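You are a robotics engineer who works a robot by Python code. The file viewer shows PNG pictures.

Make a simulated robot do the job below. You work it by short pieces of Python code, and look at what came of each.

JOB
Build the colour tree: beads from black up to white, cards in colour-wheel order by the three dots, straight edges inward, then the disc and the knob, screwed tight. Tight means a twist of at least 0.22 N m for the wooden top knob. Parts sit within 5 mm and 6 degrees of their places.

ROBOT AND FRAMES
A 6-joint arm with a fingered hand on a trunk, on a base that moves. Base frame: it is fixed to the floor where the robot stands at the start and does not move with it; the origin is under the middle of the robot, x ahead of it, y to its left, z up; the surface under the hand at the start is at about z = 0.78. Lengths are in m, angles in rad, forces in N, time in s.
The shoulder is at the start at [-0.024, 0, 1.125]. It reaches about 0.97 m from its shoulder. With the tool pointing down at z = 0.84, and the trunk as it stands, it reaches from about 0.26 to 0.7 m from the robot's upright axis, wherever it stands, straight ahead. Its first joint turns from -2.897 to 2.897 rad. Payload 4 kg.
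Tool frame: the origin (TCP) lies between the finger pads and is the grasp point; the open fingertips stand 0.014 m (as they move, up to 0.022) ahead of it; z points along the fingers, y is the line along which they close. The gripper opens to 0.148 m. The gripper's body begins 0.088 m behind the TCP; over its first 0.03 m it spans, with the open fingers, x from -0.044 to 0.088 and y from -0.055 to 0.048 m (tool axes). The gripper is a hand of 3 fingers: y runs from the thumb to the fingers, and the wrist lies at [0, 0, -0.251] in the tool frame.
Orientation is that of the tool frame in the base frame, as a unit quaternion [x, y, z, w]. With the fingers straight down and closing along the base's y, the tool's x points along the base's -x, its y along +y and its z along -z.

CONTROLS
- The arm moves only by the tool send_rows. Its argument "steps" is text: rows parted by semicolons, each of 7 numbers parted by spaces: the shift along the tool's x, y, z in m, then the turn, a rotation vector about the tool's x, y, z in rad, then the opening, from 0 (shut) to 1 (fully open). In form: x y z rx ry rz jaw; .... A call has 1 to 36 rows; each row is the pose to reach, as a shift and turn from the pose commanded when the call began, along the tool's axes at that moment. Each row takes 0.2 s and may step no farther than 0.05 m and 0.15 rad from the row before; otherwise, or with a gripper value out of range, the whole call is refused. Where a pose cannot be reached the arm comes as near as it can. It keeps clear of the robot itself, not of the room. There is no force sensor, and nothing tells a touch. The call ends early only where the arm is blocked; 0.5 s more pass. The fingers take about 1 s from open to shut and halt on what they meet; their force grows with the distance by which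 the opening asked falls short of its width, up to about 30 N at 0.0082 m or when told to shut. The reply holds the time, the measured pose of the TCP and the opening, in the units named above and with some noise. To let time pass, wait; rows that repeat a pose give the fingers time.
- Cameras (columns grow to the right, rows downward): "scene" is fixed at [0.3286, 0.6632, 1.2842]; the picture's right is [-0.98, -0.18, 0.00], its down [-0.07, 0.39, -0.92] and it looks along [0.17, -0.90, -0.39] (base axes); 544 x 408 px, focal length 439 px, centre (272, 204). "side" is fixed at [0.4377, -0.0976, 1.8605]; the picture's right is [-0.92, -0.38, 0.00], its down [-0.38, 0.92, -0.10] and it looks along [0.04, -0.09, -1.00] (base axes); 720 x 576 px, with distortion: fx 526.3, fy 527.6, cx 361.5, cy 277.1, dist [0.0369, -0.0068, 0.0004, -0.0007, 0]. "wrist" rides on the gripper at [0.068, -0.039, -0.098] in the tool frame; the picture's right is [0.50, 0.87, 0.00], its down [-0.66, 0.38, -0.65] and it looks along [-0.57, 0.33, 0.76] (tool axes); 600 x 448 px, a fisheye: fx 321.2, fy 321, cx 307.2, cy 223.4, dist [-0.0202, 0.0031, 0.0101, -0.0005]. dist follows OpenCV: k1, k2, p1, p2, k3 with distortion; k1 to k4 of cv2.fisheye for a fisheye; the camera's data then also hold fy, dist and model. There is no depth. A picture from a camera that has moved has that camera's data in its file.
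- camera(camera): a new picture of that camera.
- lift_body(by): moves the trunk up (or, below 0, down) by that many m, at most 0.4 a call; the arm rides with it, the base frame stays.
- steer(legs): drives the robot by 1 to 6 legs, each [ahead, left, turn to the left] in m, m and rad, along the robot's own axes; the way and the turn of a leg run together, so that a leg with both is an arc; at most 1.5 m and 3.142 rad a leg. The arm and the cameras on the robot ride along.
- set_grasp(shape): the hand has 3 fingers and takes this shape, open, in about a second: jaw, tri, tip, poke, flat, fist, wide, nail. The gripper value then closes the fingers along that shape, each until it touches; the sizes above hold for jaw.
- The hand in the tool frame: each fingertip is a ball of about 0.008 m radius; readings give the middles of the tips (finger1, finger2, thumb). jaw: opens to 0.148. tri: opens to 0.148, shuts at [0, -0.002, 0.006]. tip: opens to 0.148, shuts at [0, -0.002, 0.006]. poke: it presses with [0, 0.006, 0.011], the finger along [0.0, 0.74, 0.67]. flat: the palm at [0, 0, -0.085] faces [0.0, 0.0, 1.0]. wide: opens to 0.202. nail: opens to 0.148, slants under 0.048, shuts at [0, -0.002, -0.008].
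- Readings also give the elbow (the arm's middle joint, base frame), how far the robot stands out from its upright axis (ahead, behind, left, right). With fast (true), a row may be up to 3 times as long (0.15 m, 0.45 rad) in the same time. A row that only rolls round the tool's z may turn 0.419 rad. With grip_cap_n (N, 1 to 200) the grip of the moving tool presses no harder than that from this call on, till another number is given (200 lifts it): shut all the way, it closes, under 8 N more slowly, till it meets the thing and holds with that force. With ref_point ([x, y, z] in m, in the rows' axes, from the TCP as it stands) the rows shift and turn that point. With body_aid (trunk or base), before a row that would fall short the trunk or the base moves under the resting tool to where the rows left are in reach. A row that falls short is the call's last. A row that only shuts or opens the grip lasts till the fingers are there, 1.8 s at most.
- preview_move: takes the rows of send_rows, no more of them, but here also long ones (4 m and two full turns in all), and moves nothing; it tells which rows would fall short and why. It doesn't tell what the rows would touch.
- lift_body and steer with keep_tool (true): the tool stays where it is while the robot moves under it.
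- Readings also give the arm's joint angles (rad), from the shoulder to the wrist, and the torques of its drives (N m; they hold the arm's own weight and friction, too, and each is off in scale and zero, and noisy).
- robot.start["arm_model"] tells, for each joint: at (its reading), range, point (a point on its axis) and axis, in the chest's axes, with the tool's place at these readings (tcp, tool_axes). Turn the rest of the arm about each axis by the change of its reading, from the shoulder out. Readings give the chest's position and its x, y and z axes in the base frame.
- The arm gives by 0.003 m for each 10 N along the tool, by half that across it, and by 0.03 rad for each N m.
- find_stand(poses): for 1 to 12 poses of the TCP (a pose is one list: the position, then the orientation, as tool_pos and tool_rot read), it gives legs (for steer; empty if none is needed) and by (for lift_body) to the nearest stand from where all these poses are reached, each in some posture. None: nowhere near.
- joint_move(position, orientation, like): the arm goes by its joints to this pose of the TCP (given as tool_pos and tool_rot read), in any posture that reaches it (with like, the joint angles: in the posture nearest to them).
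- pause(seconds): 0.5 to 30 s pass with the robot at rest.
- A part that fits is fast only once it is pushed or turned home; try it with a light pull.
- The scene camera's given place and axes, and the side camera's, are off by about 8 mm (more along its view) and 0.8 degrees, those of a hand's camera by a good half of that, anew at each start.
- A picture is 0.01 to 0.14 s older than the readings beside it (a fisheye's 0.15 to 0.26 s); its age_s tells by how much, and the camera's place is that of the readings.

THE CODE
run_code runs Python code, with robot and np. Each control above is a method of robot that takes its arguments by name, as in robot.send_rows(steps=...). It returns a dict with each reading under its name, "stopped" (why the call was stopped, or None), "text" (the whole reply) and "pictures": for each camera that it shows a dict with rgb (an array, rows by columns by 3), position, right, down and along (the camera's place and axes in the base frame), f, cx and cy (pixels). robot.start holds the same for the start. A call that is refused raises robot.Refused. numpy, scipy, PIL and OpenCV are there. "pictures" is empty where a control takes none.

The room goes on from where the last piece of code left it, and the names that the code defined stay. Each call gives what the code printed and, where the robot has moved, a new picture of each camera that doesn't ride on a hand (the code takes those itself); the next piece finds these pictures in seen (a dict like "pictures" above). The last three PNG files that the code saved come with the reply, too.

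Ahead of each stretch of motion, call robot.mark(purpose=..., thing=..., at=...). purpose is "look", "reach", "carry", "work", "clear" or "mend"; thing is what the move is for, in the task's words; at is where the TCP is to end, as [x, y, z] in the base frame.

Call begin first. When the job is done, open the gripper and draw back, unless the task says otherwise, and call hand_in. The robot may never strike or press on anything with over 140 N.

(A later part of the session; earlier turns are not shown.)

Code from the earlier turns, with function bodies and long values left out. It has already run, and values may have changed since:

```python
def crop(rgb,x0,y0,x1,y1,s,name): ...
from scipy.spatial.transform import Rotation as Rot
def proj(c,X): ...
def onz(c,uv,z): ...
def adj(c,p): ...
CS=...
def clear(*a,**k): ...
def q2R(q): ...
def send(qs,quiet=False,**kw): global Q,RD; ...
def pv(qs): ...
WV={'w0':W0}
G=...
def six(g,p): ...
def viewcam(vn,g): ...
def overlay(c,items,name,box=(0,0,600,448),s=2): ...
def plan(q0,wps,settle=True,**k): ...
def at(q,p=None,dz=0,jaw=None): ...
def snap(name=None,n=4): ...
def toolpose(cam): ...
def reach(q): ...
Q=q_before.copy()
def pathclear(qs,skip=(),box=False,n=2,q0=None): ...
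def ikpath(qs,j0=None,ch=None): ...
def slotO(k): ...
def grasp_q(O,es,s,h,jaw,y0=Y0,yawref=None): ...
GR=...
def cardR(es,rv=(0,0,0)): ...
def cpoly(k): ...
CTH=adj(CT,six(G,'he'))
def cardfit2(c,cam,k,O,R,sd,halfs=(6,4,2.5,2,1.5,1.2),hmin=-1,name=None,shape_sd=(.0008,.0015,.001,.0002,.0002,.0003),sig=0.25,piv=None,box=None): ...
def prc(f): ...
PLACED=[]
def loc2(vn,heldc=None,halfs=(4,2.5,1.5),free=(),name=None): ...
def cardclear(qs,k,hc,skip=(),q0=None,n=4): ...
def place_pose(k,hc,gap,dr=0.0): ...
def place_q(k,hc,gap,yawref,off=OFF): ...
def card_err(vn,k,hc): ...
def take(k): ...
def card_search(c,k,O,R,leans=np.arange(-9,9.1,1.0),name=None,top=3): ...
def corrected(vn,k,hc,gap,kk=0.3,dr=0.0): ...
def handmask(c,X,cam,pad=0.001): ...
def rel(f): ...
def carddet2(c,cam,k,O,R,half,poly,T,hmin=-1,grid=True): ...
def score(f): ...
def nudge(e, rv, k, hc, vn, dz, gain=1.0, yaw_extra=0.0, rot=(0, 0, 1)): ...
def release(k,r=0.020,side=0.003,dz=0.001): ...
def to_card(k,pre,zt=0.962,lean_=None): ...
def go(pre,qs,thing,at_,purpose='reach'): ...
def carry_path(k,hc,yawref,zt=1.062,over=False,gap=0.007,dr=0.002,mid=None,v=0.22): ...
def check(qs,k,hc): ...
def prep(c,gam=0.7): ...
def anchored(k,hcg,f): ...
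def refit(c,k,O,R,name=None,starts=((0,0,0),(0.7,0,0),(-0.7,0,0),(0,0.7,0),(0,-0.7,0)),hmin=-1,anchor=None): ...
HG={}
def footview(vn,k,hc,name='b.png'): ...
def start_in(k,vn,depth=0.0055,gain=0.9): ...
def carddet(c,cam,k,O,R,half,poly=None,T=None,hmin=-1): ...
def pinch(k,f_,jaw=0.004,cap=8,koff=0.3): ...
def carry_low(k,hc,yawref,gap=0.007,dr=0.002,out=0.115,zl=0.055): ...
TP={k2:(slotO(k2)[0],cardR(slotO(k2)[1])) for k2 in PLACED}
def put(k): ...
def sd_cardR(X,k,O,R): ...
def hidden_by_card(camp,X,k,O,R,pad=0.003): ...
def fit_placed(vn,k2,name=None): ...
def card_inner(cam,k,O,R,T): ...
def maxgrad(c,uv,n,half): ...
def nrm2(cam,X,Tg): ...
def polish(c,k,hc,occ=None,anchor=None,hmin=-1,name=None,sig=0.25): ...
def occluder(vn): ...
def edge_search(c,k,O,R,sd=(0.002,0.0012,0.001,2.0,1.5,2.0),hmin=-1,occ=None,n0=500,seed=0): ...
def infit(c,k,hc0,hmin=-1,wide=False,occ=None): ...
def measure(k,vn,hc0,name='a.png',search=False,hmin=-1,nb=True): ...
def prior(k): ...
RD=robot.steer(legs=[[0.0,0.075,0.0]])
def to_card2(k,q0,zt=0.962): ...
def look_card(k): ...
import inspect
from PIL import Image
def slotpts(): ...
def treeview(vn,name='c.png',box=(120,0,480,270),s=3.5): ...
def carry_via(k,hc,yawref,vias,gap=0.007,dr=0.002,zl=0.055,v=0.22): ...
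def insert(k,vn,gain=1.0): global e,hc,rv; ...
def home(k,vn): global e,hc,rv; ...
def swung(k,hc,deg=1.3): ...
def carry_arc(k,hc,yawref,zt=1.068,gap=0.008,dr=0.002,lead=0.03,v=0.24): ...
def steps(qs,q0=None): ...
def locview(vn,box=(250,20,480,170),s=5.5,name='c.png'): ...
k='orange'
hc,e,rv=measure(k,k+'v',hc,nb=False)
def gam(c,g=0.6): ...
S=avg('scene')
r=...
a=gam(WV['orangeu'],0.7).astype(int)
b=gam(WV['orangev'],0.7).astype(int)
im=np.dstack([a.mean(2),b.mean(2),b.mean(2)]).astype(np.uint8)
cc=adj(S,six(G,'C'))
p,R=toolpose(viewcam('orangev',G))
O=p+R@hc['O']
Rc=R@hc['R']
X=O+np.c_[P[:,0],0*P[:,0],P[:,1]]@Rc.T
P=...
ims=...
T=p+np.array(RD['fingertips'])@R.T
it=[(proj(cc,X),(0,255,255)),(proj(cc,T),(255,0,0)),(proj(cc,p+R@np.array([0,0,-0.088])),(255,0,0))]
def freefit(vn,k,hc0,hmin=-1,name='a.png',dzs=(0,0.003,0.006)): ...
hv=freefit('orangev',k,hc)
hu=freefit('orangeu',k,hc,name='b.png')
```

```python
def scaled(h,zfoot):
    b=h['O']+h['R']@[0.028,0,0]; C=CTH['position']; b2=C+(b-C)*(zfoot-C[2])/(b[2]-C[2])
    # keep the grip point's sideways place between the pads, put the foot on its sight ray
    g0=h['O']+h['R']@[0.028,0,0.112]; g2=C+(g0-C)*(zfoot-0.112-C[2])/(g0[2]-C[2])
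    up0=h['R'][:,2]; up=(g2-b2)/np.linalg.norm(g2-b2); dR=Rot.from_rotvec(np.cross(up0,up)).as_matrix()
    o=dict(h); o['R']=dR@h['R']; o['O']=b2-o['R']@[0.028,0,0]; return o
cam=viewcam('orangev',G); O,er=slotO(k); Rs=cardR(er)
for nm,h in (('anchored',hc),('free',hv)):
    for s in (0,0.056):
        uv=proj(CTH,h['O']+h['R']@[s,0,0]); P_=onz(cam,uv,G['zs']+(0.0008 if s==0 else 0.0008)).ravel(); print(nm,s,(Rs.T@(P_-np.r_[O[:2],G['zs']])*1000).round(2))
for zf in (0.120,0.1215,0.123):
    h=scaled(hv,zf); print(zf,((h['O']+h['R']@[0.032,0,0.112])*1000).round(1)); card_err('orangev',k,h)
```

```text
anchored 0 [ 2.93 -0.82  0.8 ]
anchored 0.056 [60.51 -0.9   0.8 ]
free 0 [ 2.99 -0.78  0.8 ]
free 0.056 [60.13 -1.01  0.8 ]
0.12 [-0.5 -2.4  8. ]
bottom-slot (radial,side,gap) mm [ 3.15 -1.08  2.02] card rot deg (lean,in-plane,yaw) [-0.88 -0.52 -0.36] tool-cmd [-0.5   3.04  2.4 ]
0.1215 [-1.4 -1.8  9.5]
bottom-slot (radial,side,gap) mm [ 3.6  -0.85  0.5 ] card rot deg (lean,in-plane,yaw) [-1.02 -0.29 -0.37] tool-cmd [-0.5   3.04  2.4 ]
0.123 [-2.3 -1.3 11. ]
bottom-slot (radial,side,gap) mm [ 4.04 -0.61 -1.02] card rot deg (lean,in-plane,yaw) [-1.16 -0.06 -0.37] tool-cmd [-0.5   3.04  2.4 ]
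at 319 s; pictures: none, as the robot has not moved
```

```python
robot.mark(purpose='mend',thing='orange card',at=(Q[:3]+[0.002,0.001,0.004]).round(3).tolist())
ZT=0.1217
h=scaled(hv,ZT); e,rv=card_err('orangev',k,h)
up=at(Q,dz=0.0042); a=up.copy(); a[:3]+=-Rs@np.array([0.0024,-0.0008,0]); 
send([up,(up+a)/2,a*0.98+up*0.02,a])
hf,_,_=measure(k,k+'x',hc,nb=False); h=scaled(hf,ZT); e,rv=card_err(k+'x',k,h)
ims=[np.array(Image.fromarray(gam(WV[v],0.7)).crop((260,50,380,250)).resize((540,900),Image.LANCZOS)) for v in ('orangeu','orangev','orangex')]
Image.fromarray(np.hstack(ims)).save('c.png')
```

```text
bottom-slot (radial,side,gap) mm [ 3.66 -0.82  0.3 ] card rot deg (lean,in-plane,yaw) [-1.04 -0.26 -0.37] tool-cmd [-0.5   3.04  2.4 ]
t=320.4 pos=[ 0.2416 -0.365   0.935 ] yaw=-143.0 tilt=[2.6 0.9] err_mm=[-2.   2.9  0.9] w=0.001 stop=None
   tips [[0.0064, 0.0053, 0.0062], [-0.0061, 0.0053, 0.0055], [-0.0002, -0.0097, 0.0063]] j [1.033, 0.321, 0.0, 2.189, 0.213, 0.621, -0.281] tq [2.33, -13.94, -0.7, -5.45, 0.25, 0.15, 0.04]
loc orangex [46, 3] 0.66 [ 0.87  0.21 -0.02  0.42 -1.45 -0.58]
shift mm [-1.6  -1.45  1.83] rot deg [ 2.3  -1.12 -0.23] shape [-0.   0.1  0.  -0.2 -0.   0. ] bottom [  3.4    0.56 116.13] +- [0.18 0.12 0.44] res 0.24 (58, 112, 1)
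bottom-slot (radial,side,gap) mm [-1.63 -0.52  8.19] card rot deg (lean,in-plane,yaw) [-0.27 -0.21 -0.15] tool-cmd [-0.74  2.93  0.45]
shift mm [-1.46 -1.44  1.57] rot deg [ 2.38 -1.15 -0.3 ] shape [ 0.2 -0.1  0.4 -0.1 -0.1  0. ] bottom [  3.2    0.73 116.39] +- [0.19 0.12 0.47] res 0.23 (66, 137, 0)
bottom-slot (radial,side,gap) mm [-1.43 -0.36  7.92] card rot deg (lean,in-plane,yaw) [-0.19 -0.24 -0.22] tool-cmd [-0.74  2.93  0.45]
bottom-slot (radial,side,gap) mm [-1.53 -0.44  8.05] card rot deg (lean,in-plane,yaw) [-0.23 -0.22 -0.18] tool-cmd [-0.74  2.93  0.45]
bottom-slot (radial,side,gap) mm [0.05 0.42 2.55] card rot deg (lean,in-plane,yaw) [-0.69  0.58 -0.19] tool-cmd [-0.74  2.93  0.45]
at 320 s; pictures: scene, side, a.png, b.png, c.png
```

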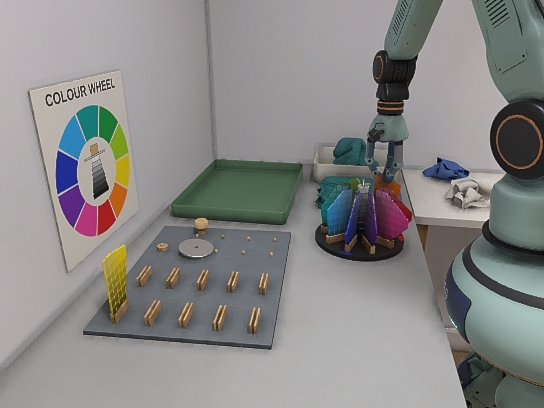

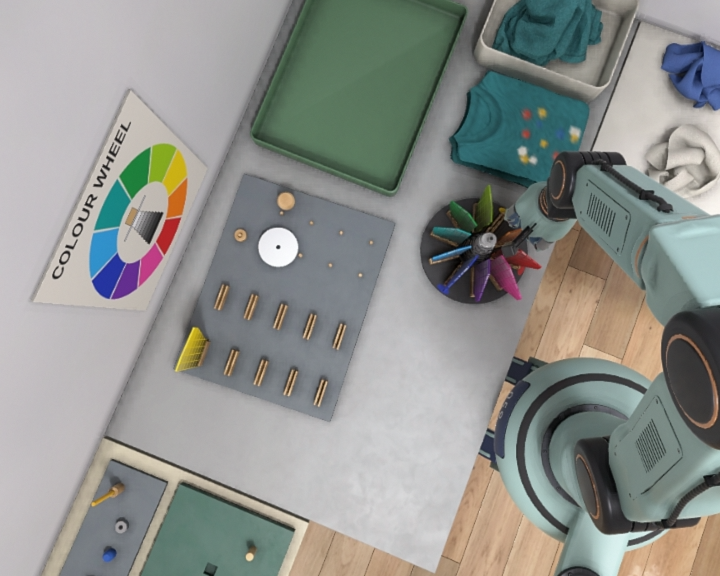

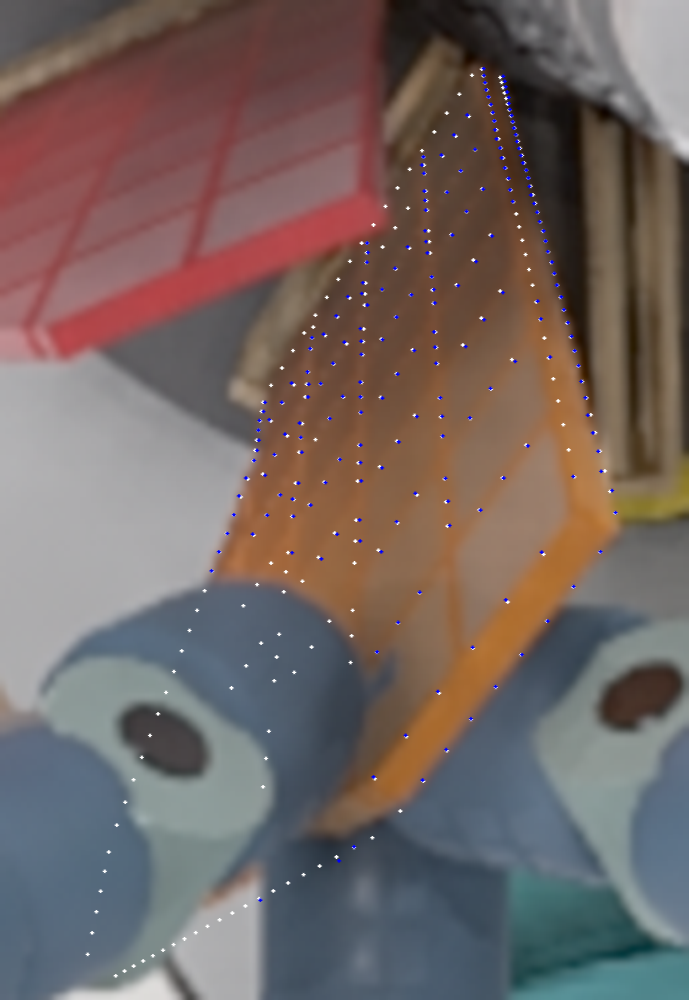

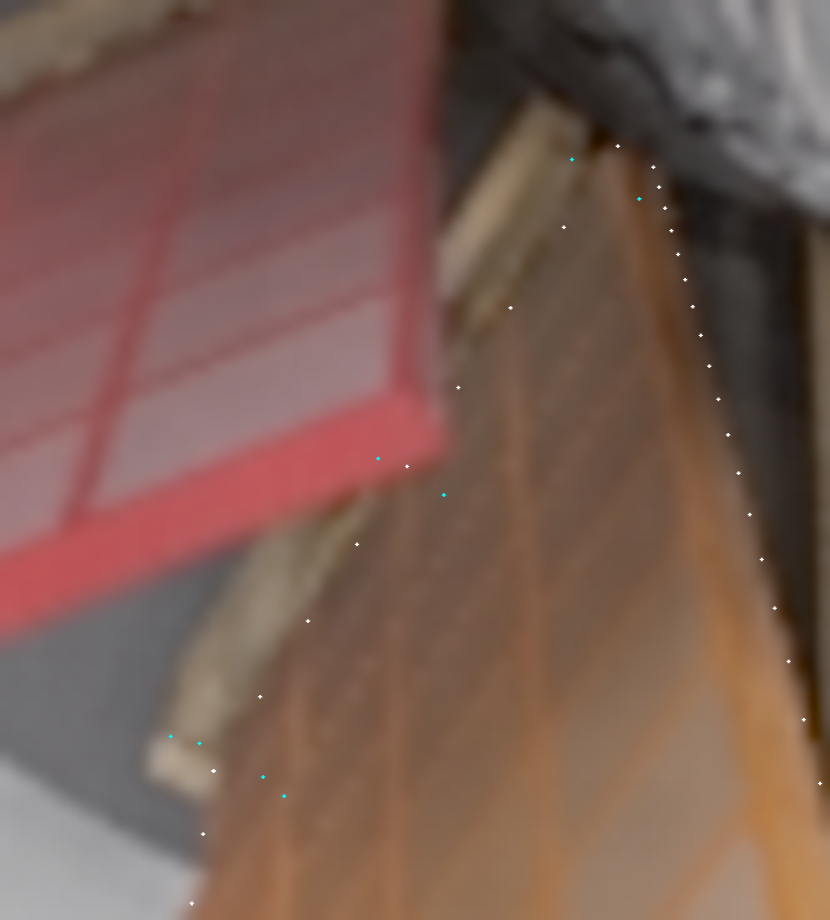

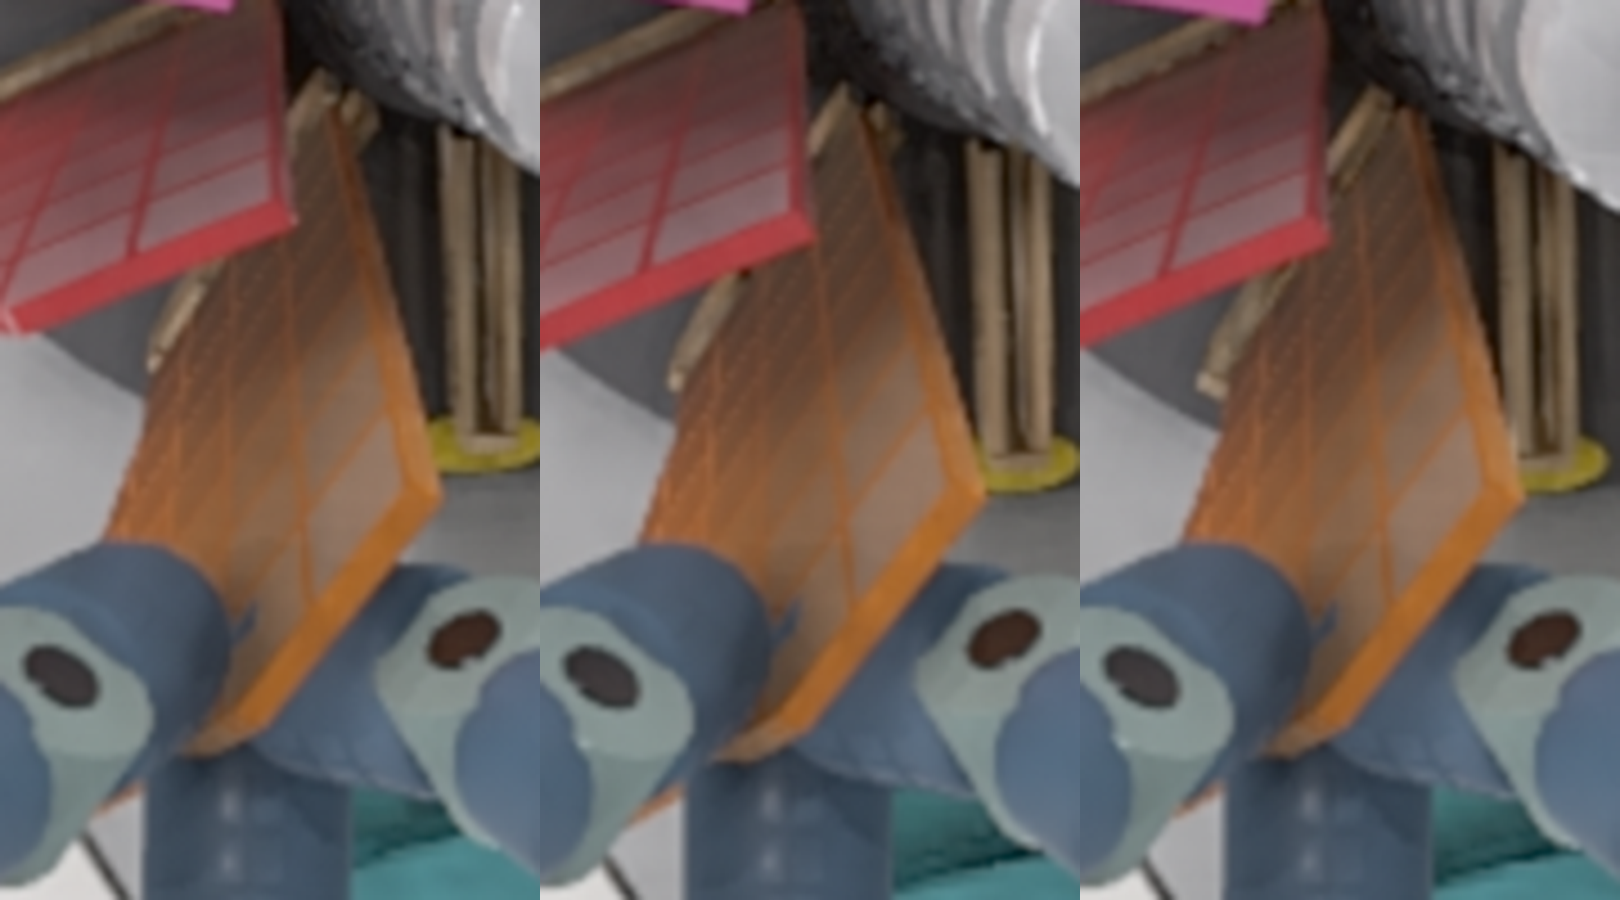

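```python
robot.mark(purpose='carry',thing='orange card',at=(Q[:3]+[0,0,-0.02]).round(3).tolist())
hc=h; start_in(k,k+'x',gain=0.6)
hf,_,_=measure(k,k+'w',hf,hmin=0.008,nb=False); hc=scaled(hf,ZT); e,rv=card_err(k+'w',k,hc)
```

```text
t=321.8 pos=[ 0.2419 -0.3653  0.9259] yaw=-142.7 tilt=[2.6 1. ] err_mm=[-1.6  2.4 -0.2] w=0.001 stop=None
   tips [[0.0064, 0.0053, 0.0062], [-0.0061, 0.0053, 0.0055], [-0.0002, -0.0097, 0.0063]] j [1.031, 0.34, 0.0, 2.192, 0.218, 0.599, -0.297] tq [2.31, -13.78, -1.09, -4.91, 0.23, 0.03, 0.03]
loc orangew [38, 3] 0.44 [ 0.72 -0.04 -0.    0.11 -1.09 -0.27]
shift mm [-1.68 -1.48  1.87] rot deg [ 2.39 -1.24 -0.31] shape [-0.1  0.2  0.  -0.2 -0.  -0. ] bottom [  3.25   0.7  116.09] +- [0.19 0.11 0.44] res 0.2 (50, 105, 0)
bottom-slot (radial,side,gap) mm [-1.24 -0.37 -0.58] card rot deg (lean,in-plane,yaw) [-0.19 -0.38  0.26] tool-cmd [-0.65  2.6  -0.3 ]
shift mm [-1.48 -1.45  1.62] rot deg [ 2.43 -1.17 -0.31] shape [ 0.2 -0.   0.4 -0.1 -0.   0. ] bottom [  3.18   0.8  116.34] +- [0.19 0.12 0.47] res 0.23 (62, 125, 0)
bottom-slot (radial,side,gap) mm [-1.18 -0.27 -0.83] card rot deg (lean,in-plane,yaw) [-0.15 -0.31  0.26] tool-cmd [-0.65  2.6  -0.3 ]
bottom-slot (radial,side,gap) mm [-1.21 -0.32 -0.7 ] card rot deg (lean,in-plane,yaw) [-0.17 -0.35  0.26] tool-cmd [-0.65  2.6  -0.3 ]
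bottom-slot (radial,side,gap) mm [ 0.38  0.56 -6.26] card rot deg (lean,in-plane,yaw) [-0.64  0.46  0.25] tool-cmd [-0.65  2.6  -0.3 ]
at 322 s; pictures: scene, side, a.png, b.png
```

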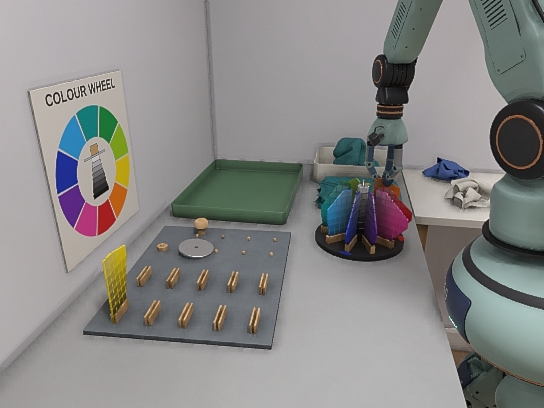

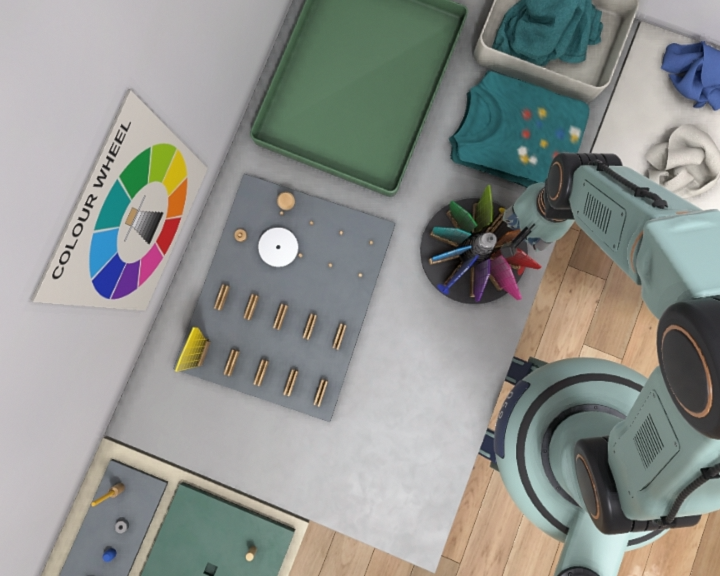

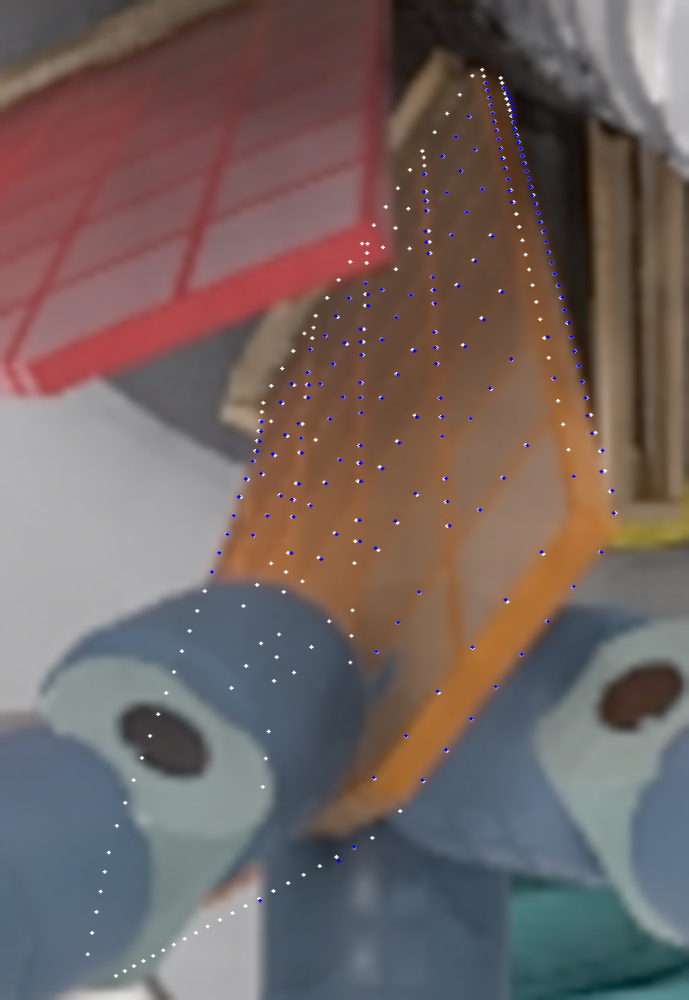

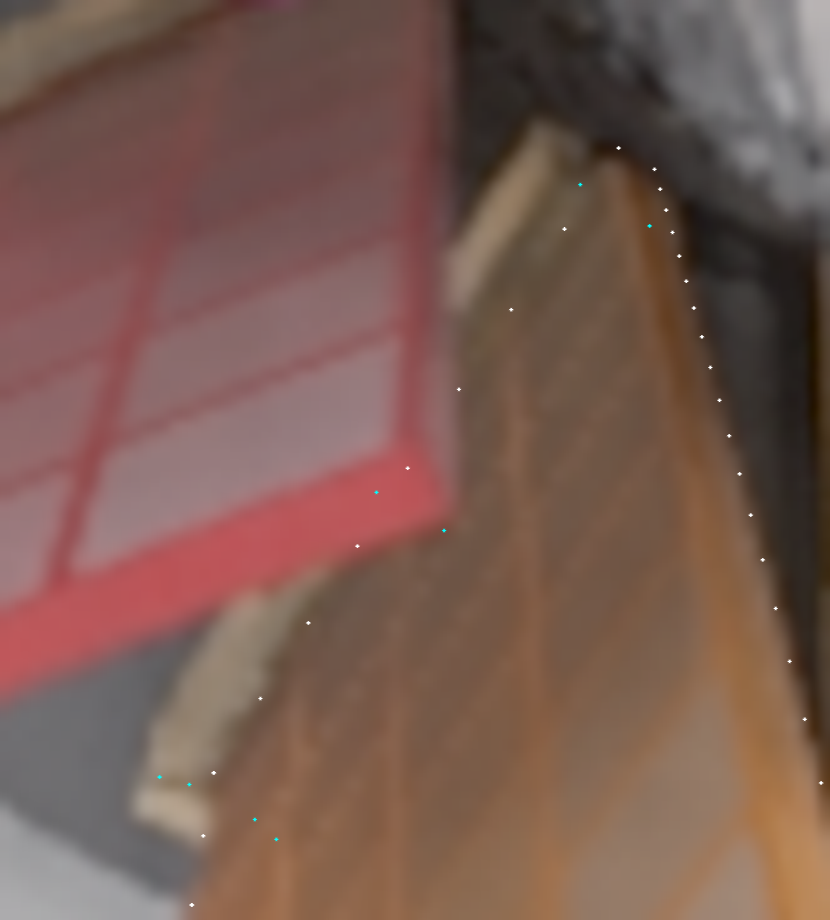

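```python
a=nudge(e,rv,k,hc,k+'w',0.0183+e[2],gain=0.4,rot=(0,0,0)); send(plan(Q,[a],v=0.03))
c=prep(snap(k+'z',n=8)); loc2(k+'z',(k,hc)); hf=polish(c,k,hf,occluder(k+'z'),HG[k],hmin=0.019,name='a.png'); prc(hf); hc=scaled(hf,ZT); e,rv=card_err(k+'z',k,hc)
```

```text
t=322.6 pos=[ 0.244  -0.3644  0.9157] yaw=-142.7 tilt=[2.6 1. ] err_mm=[0.5 3.  1.7] w=0.001 stop=None
   tips [[0.0064, 0.0053, 0.0062], [-0.0061, 0.0053, 0.0055], [-0.0002, -0.0097, 0.0063]] j [1.025, 0.367, 0.0, 2.196, 0.229, 0.569, -0.302] tq [2.07, -12.66, -1.07, -4.85, 0.22, 0.15, 0.07]
loc orangez [40, 2] 0.54 [-0.38 -0.24  0.23 -0.35  0.63 -0.27]
shift mm [-1.38 -1.47  1.55] rot deg [ 2.49 -1.21 -0.52] shape [ 0.1  0.   0.2 -0.1 -0.   0. ] bottom [  3.     0.92 116.4 ] +- [0.21 0.14 0.48] res 0.23 (53, 109, 0)
bottom-slot (radial,side,gap) mm [  0.35   1.05 -16.54] card rot deg (lean,in-plane,yaw) [-0.59  0.32  0.04] tool-cmd [-0.04  2.19  1.47]
at 323 s; pictures: scene, side, a.png
```

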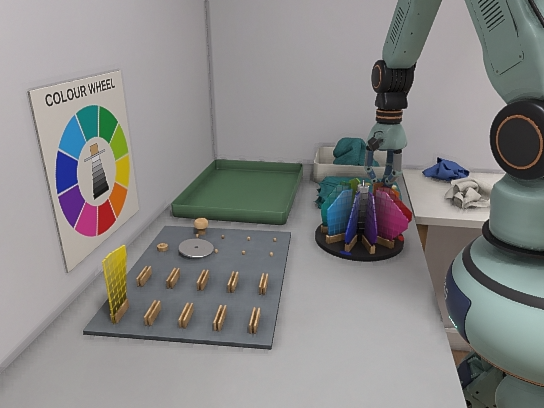

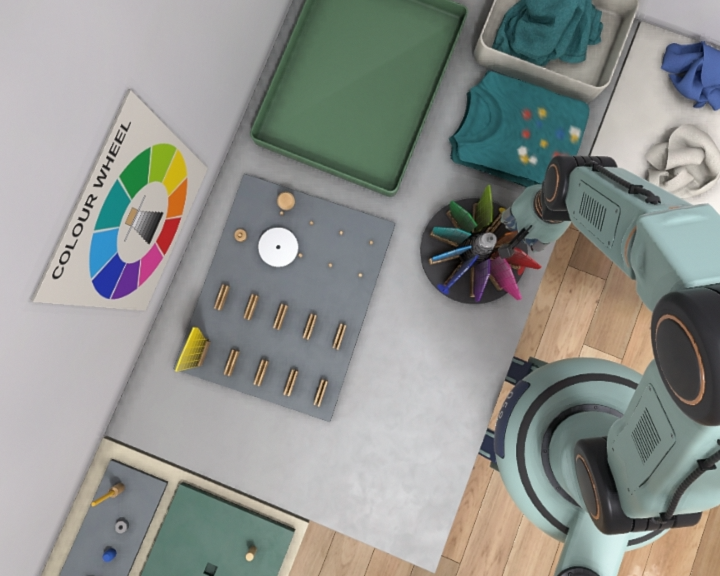

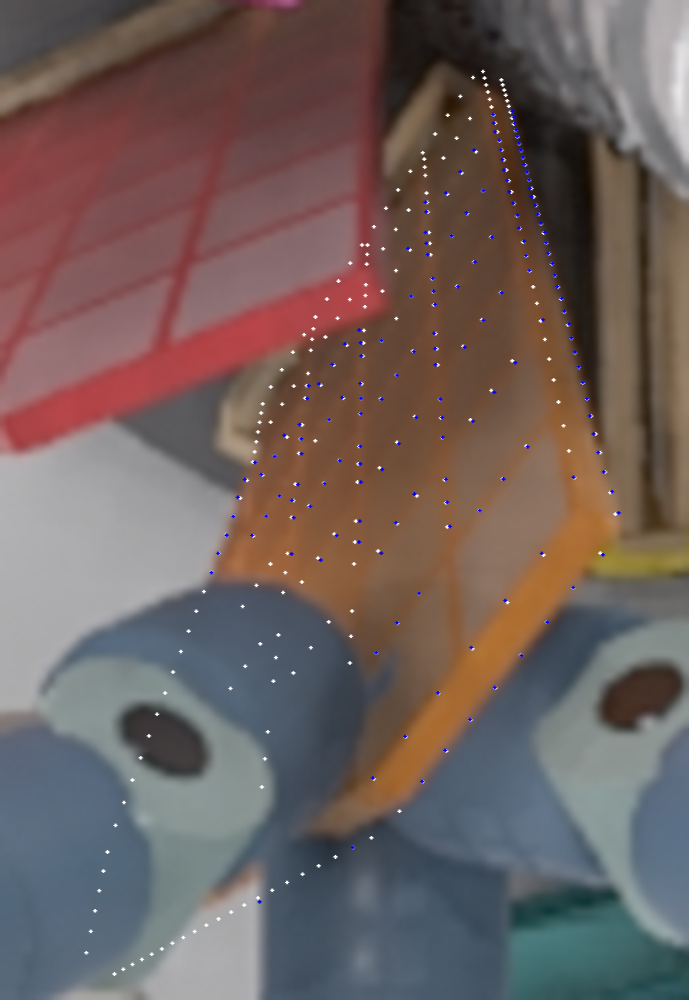

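```python
pre=release(k,r=0.0205,side=0.0025,dz=0.0025)
O,er=slotO('yellow'); Rs=cardR(er)
for s,h_ in ((0.05,0.11),(0.055,0.107),(0.06,0.11),(0.06,0.106),(0.064,0.104)):
    q=grasp_q(O,er,s,h_,0.0); out=[]
    for r_ in (0.0085,0.0185): out.append([x for x in clear(q[:3],q2R(q),r_,n=3) if x[1][:2]=='T_'][:2])
    print(s,h_,out)
GR['yellow']=(0.06,0.106)
qs,g=to_card('yellow',pre); print(g,reach(g))
print(pathclear(qs,q0=pre[-1])); al=np.vstack([pre,qs]); print(len(al),pv(al[:36]),steps(al)); J=ikpath(al); print(J[:,5].min(),J[:,3].min(),max(reach(q) for q in al))
```

```text
0.05 0.11 [[(2.7, 'T_lime', 'f1'), (22.9, 'T_orange', 'th')], [(-1.7, 'T_lime', 'f1'), (19.3, 'T_orange', 'th')]]
0.055 0.107 [[(3.2, 'T_lime', 'f1'), (25.3, 'T_orange', 'th')], [(-0.6, 'T_lime', 'f1'), (21.9, 'T_orange', 'th')]]
0.06 0.11 [[(7.3, 'T_lime', 'f1'), (30.3, 'T_orange', 'th')], [(3.2, 'T_lime', 'f1'), (26.4, 'T_orange', 'th')]]
0.06 0.106 [[(5.5, 'T_lime', 'f1'), (28.5, 'T_orange', 'th')], [(1.6, 'T_lime', 'f1'), (25.2, 'T_orange', 'th')]]
0.064 0.104 [[(6.3, 'T_lime', 'f1'), (30.5, 'T_orange', 'th')], [(2.8, 'T_lime', 'f1'), (27.4, 'T_orange', 'th')]]
[ 0.7272  0.0387  0.9023 -1.503   0.      0.      0.2568] 0.6941853374823503
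[(-0.2, 'T_orange', 'th'), (4.2, 'yellow', 'f1'), (10.5, 'T_lime', 'f1'), (14.3, 'rod', 'f1')]
22 every row is in reach (np.float64(0.04347012781311612), np.float64(0.06909623244609193))
0.5801899208417693 0.7778852152504335 0.6949984768152263
at 323 s; pictures: scene, side
```

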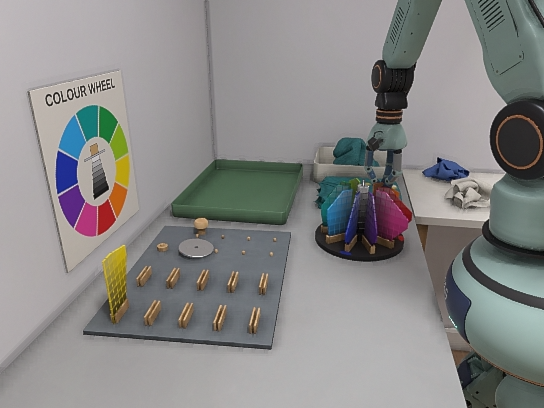

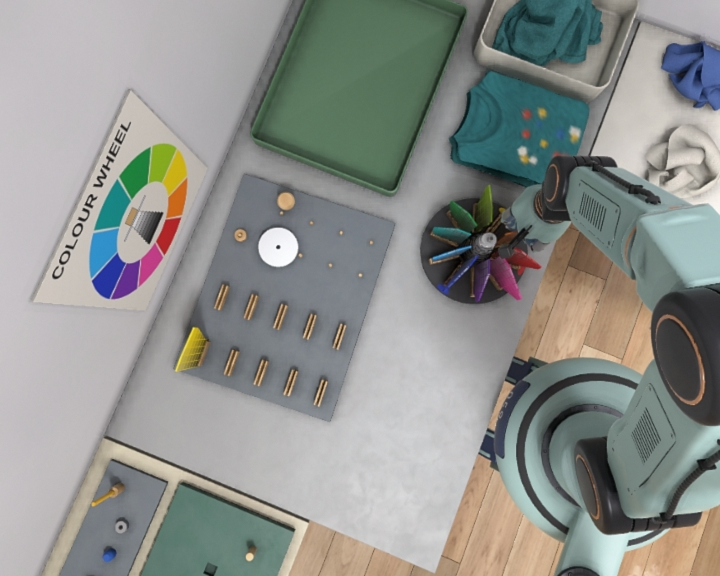

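```python
GR['yellow']=(0.061,0.107)
qs,g=to_card('yellow',pre,zt=0.966)
go(pre,qs,'yellow card',g[:3]); k='yellow'; f_=look_card(k); print(PLACED)
```

```text
t=328.0 pos=[0.7277 0.0388 0.9171] yaw=-86.2 tilt=[-0.2  0.1] err_mm=[ 0.4  1.1 -2.2] w=0.0374 stop=None
   tips [[0.023, 0.0134, 0.0064], [-0.0223, 0.0143, 0.0059], [-0.0002, -0.0271, 0.0063]] j [-0.12, 1.014, 0.0, 0.759, -0.023, 1.237, 0.061] tq [0.56, -25.12, -0.96, -8.09, 0.22, 0.14, 0.04]
shift mm [ 0.77 -1.38  2.93] rot deg [ 0.03 -0.02  0.01] shape [-1.4 -1.2  0.6 -0.2 -0.1 -0.1] bottom [719.95  70.4  792.47] +- [0.09 0.11 0.34] res 0.07 (95, 110, 0)
[184, 185]
['lime', 'green', 'teal', 'sky', 'blue', 'purple', 'pink', 'red', 'orange']
at 328 s; pictures: scene, side, a.png
```

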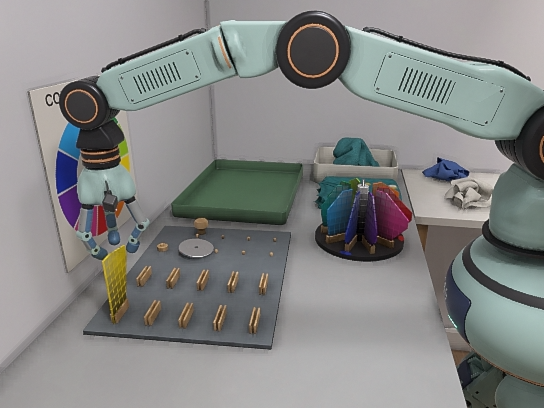

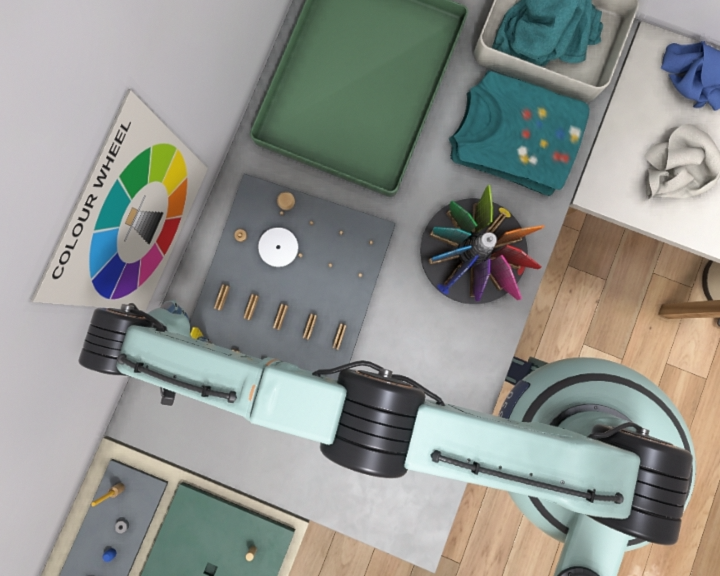

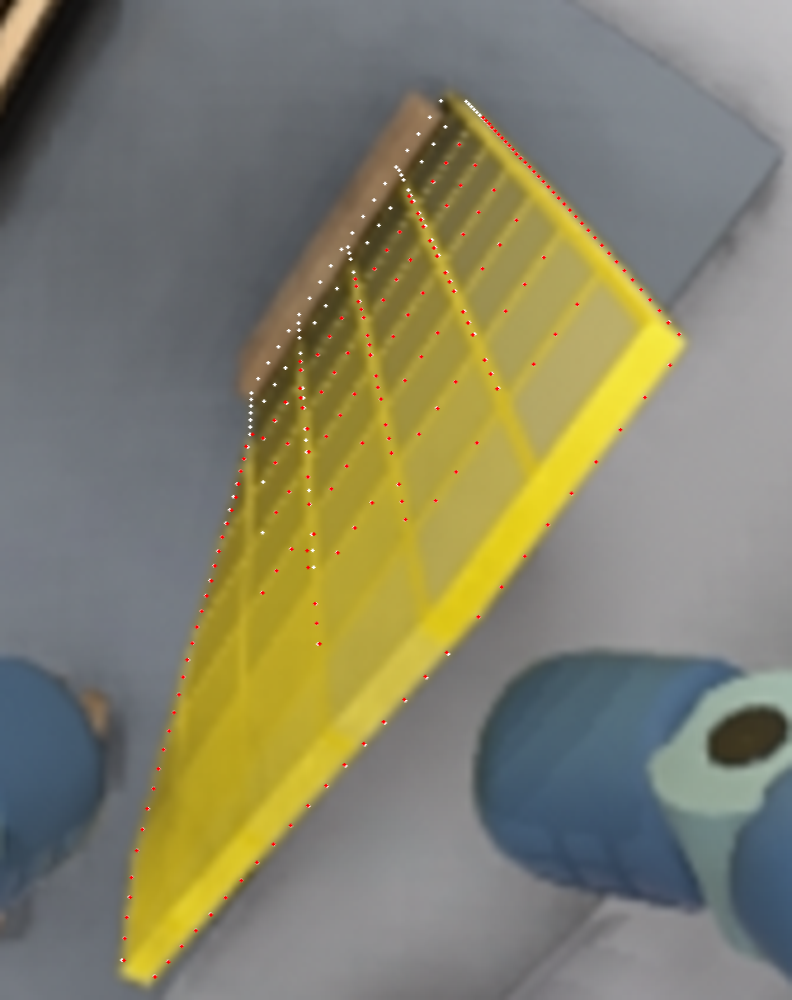

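```python
GR['yellow']=(0.061,0.106)
hc=pinch(k,f_)
hs=swung(k,hc,1.8); print((hs['O']+hs['R']@[0.028,0,0])*1000)
qs,t=carry_arc(k,hs,np.radians(-107.1),v=0.22,zt=1.062,gap=0.012,lead=0.05); a,b=check(qs,k,hc); print(steps(qs))
print(t, np.degrees(t[3:6])); print(np.c_[qs[:,:3].round(3),np.degrees(qs[:,3]).round(0)])
```

```text
move [ -3.8  -0.9 -12.9  -0.5]
t=330.4 pos=[0.7236 0.0356 0.9048] yaw=-86.2 tilt=[-0.2  0.1] err_mm=[ 0.1 -1.3 -1.6] w=0.0036 stop=None
   tips [[0.0076, 0.0051, 0.0056], [-0.007, 0.005, 0.0059], [-0.0001, -0.0121, 0.0059]] j [-0.117, 1.011, 0.0, 0.803, -0.023, 1.197, 0.059] tq [0.15, -24.99, -0.7, -7.94, 0.24, 0.1, 0.07]
shift mm [-0.48 -1.32 -0.2 ] rot deg [ 0.9   0.09 -0.16] shape [-0.9 -0.1  0.6 -0.3 -0.  -0.1] bottom [ 33.65  -2.07 112.14] +- [0.09 0.1  0.28] res 0.09 (82, 108, 0)
kinematic foot z 115.3
[ 33.6446   1.2672 112.0725]
26 card [(14.6, 'stack'), (17.0, 'T_orange'), (18.0, 'T_lime'), (24.0, 'rod')] hand [(22.9, 'T_lime', 'f1'), (44.6, 'T_orange', 'th'), (65.5, 'wall', 'palm'), (85.3, 'h_yellow', 'f1')] every row is in reach j4max 2.01 j6min 0.68 j7 -0.83 0.06 reach 0.692 0.455
(np.float64(0.042668615580892494), np.float64(0.02582831679494586))
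[ 0.2673 -0.4177  0.9345 -1.8676  0.0123  0.0455  0.004 ] [-107.0043    0.7046    2.606 ]
[[   0.723    0.037    0.916  -86.   ]
 [   0.723    0.037    0.93   -86.   ]
 [   0.717    0.03     0.955  -86.   ]
 [   0.707    0.021    0.991  -86.   ]
 [   0.697    0.011    1.027  -86.   ]
 [   0.679   -0.008    1.057  -87.   ]
 [   0.65    -0.037    1.063  -88.   ]
 [   0.62    -0.068    1.063  -89.   ]
 [   0.59    -0.098    1.064  -91.   ]
 [   0.56    -0.128    1.064  -92.   ]
 [   0.53    -0.159    1.065  -94.   ]
 [   0.501   -0.189    1.066  -95.   ]
 [   0.471   -0.22     1.066  -97.   ]
 [   0.441   -0.25     1.067  -98.   ]
 [   0.411   -0.281    1.067 -100.   ]
 [   0.381   -0.311    1.068 -101.   ]
 [   0.351   -0.342    1.068 -103.   ]
 [   0.321   -0.372    1.069 -104.   ]
 [   0.291   -0.402    1.069 -106.   ]
 [   0.266   -0.428    1.059 -107.   ]
 [   0.265   -0.426    1.028 -107.   ]
 [   0.266   -0.423    0.997 -107.   ]
 [   0.267   -0.419    0.966 -107.   ]
 [   0.267   -0.418    0.943 -107.   ]
 [   0.267   -0.418    0.935 -107.   ]
 [   0.267   -0.418    0.934 -107.   ]]
at 330 s; pictures: scene, side, b.png
```

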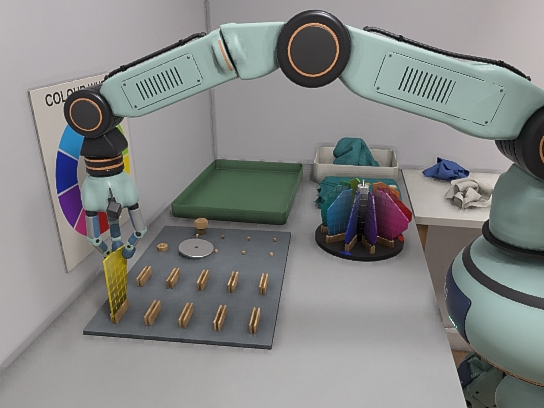

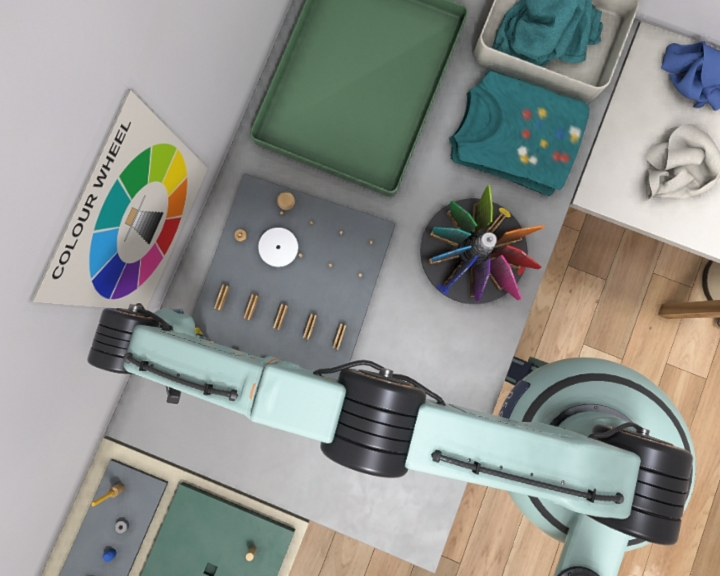

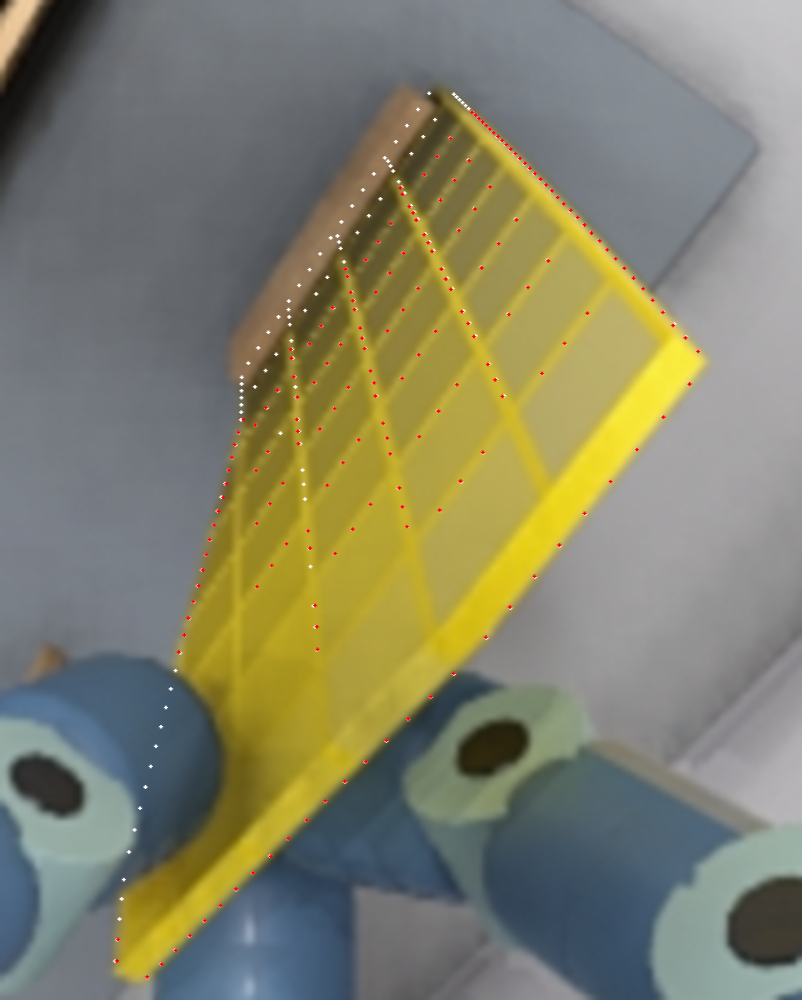

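```python
qs,t=carry_arc(k,hs,np.radians(-107.1),v=0.22,zt=1.066,gap=0.025,lead=0.05); a,b=check(qs,k,hc); print(steps(qs)); assert a[0][0]>9
robot.mark(purpose='carry',thing='yellow card',at=(t[:3]-[0,0,0.04]).round(3).tolist())
send(qs)
hc,e,rv=measure(k,k+'u',hc,search=True); locview(k+'u',box=(170,0,480,190),s=4.2)
```

```text
26 card [(16.6, 'stack'), (17.0, 'T_orange'), (18.4, 'T_lime'), (26.9, 'rod')] hand [(32.8, 'T_lime', 'f1'), (49.4, 'T_orange', 'th'), (65.5, 'wall', 'palm'), (85.3, 'h_yellow', 'f1')] every row is in reach j4max 2.0 j6min 0.72 j7 -0.83 0.06 reach 0.692 0.457
(np.float64(0.04233178964308277), np.float64(0.02562442831238563))
t=335.9 pos=[ 0.2657 -0.4134  0.9488] yaw=-107.0 tilt=[0.5 2.6] err_mm=[-1.6  4.3  1.3] w=0.0035 stop=None
   tips [[0.0055, 0.0038, 0.0064], [-0.0059, 0.0037, 0.0054], [0.0005, -0.0094, 0.006]] j [1.025, 0.384, 0.0, 2.012, 0.12, 0.712, -0.817] tq [2.09, -14.8, -0.73, -6.45, 0.26, 0.04, 0.1]
loc yellowu [24, 2] 1.07 [ 1.31  0.85  0.04  1.35 -2.02  0.9 ]
lime in slot: shift [-1.5  1.   0.1] rot [ 1.47 -0.02 -0.07] 0.23 (63, 60, 0)
orange in slot: shift [-2.5 -0.2  0.8] rot [-1.57  0.12  0.16] 0.19 (89, 108, 0)
shift mm [ 0.12 -0.78  1.07] rot deg [ 1.73 -3.98 -0.57] shape [-0.8  0.2  0.4 -0.2 -0.1 -0.1] bottom [ 25.43   0.24 112.91] +- [0.08 0.08 0.22] res 0.14 (97, 135, 7)
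bottom-slot (radial,side,gap) mm [ 6.7  -2.5  24.91] card rot deg (lean,in-plane,yaw) [-0.79 -4.16 -0.26] tool-cmd [-0.    5.24  0.74]
shift mm [ 0.17 -0.74  0.83] rot deg [ 1.71 -3.92 -0.59] shape [-0.6 -0.1  0.5 -0.2 -0.1 -0.1] bottom [ 25.49   0.25 113.12] +- [0.06 0.09 0.26] res 0.13 (92, 165, 0)
bottom-slot (radial,side,gap) mm [ 6.64 -2.5  24.7 ] card rot deg (lean,in-plane,yaw) [-0.81 -4.1  -0.27] tool-cmd [-0.    5.24  0.74]
bottom-slot (radial,side,gap) mm [ 6.67 -2.5  24.81] card rot deg (lean,in-plane,yaw) [-0.8  -4.13 -0.26] tool-cmd [-0.    5.24  0.74]
at 336 s; pictures: scene, side, a.png, b.png, c.png
```

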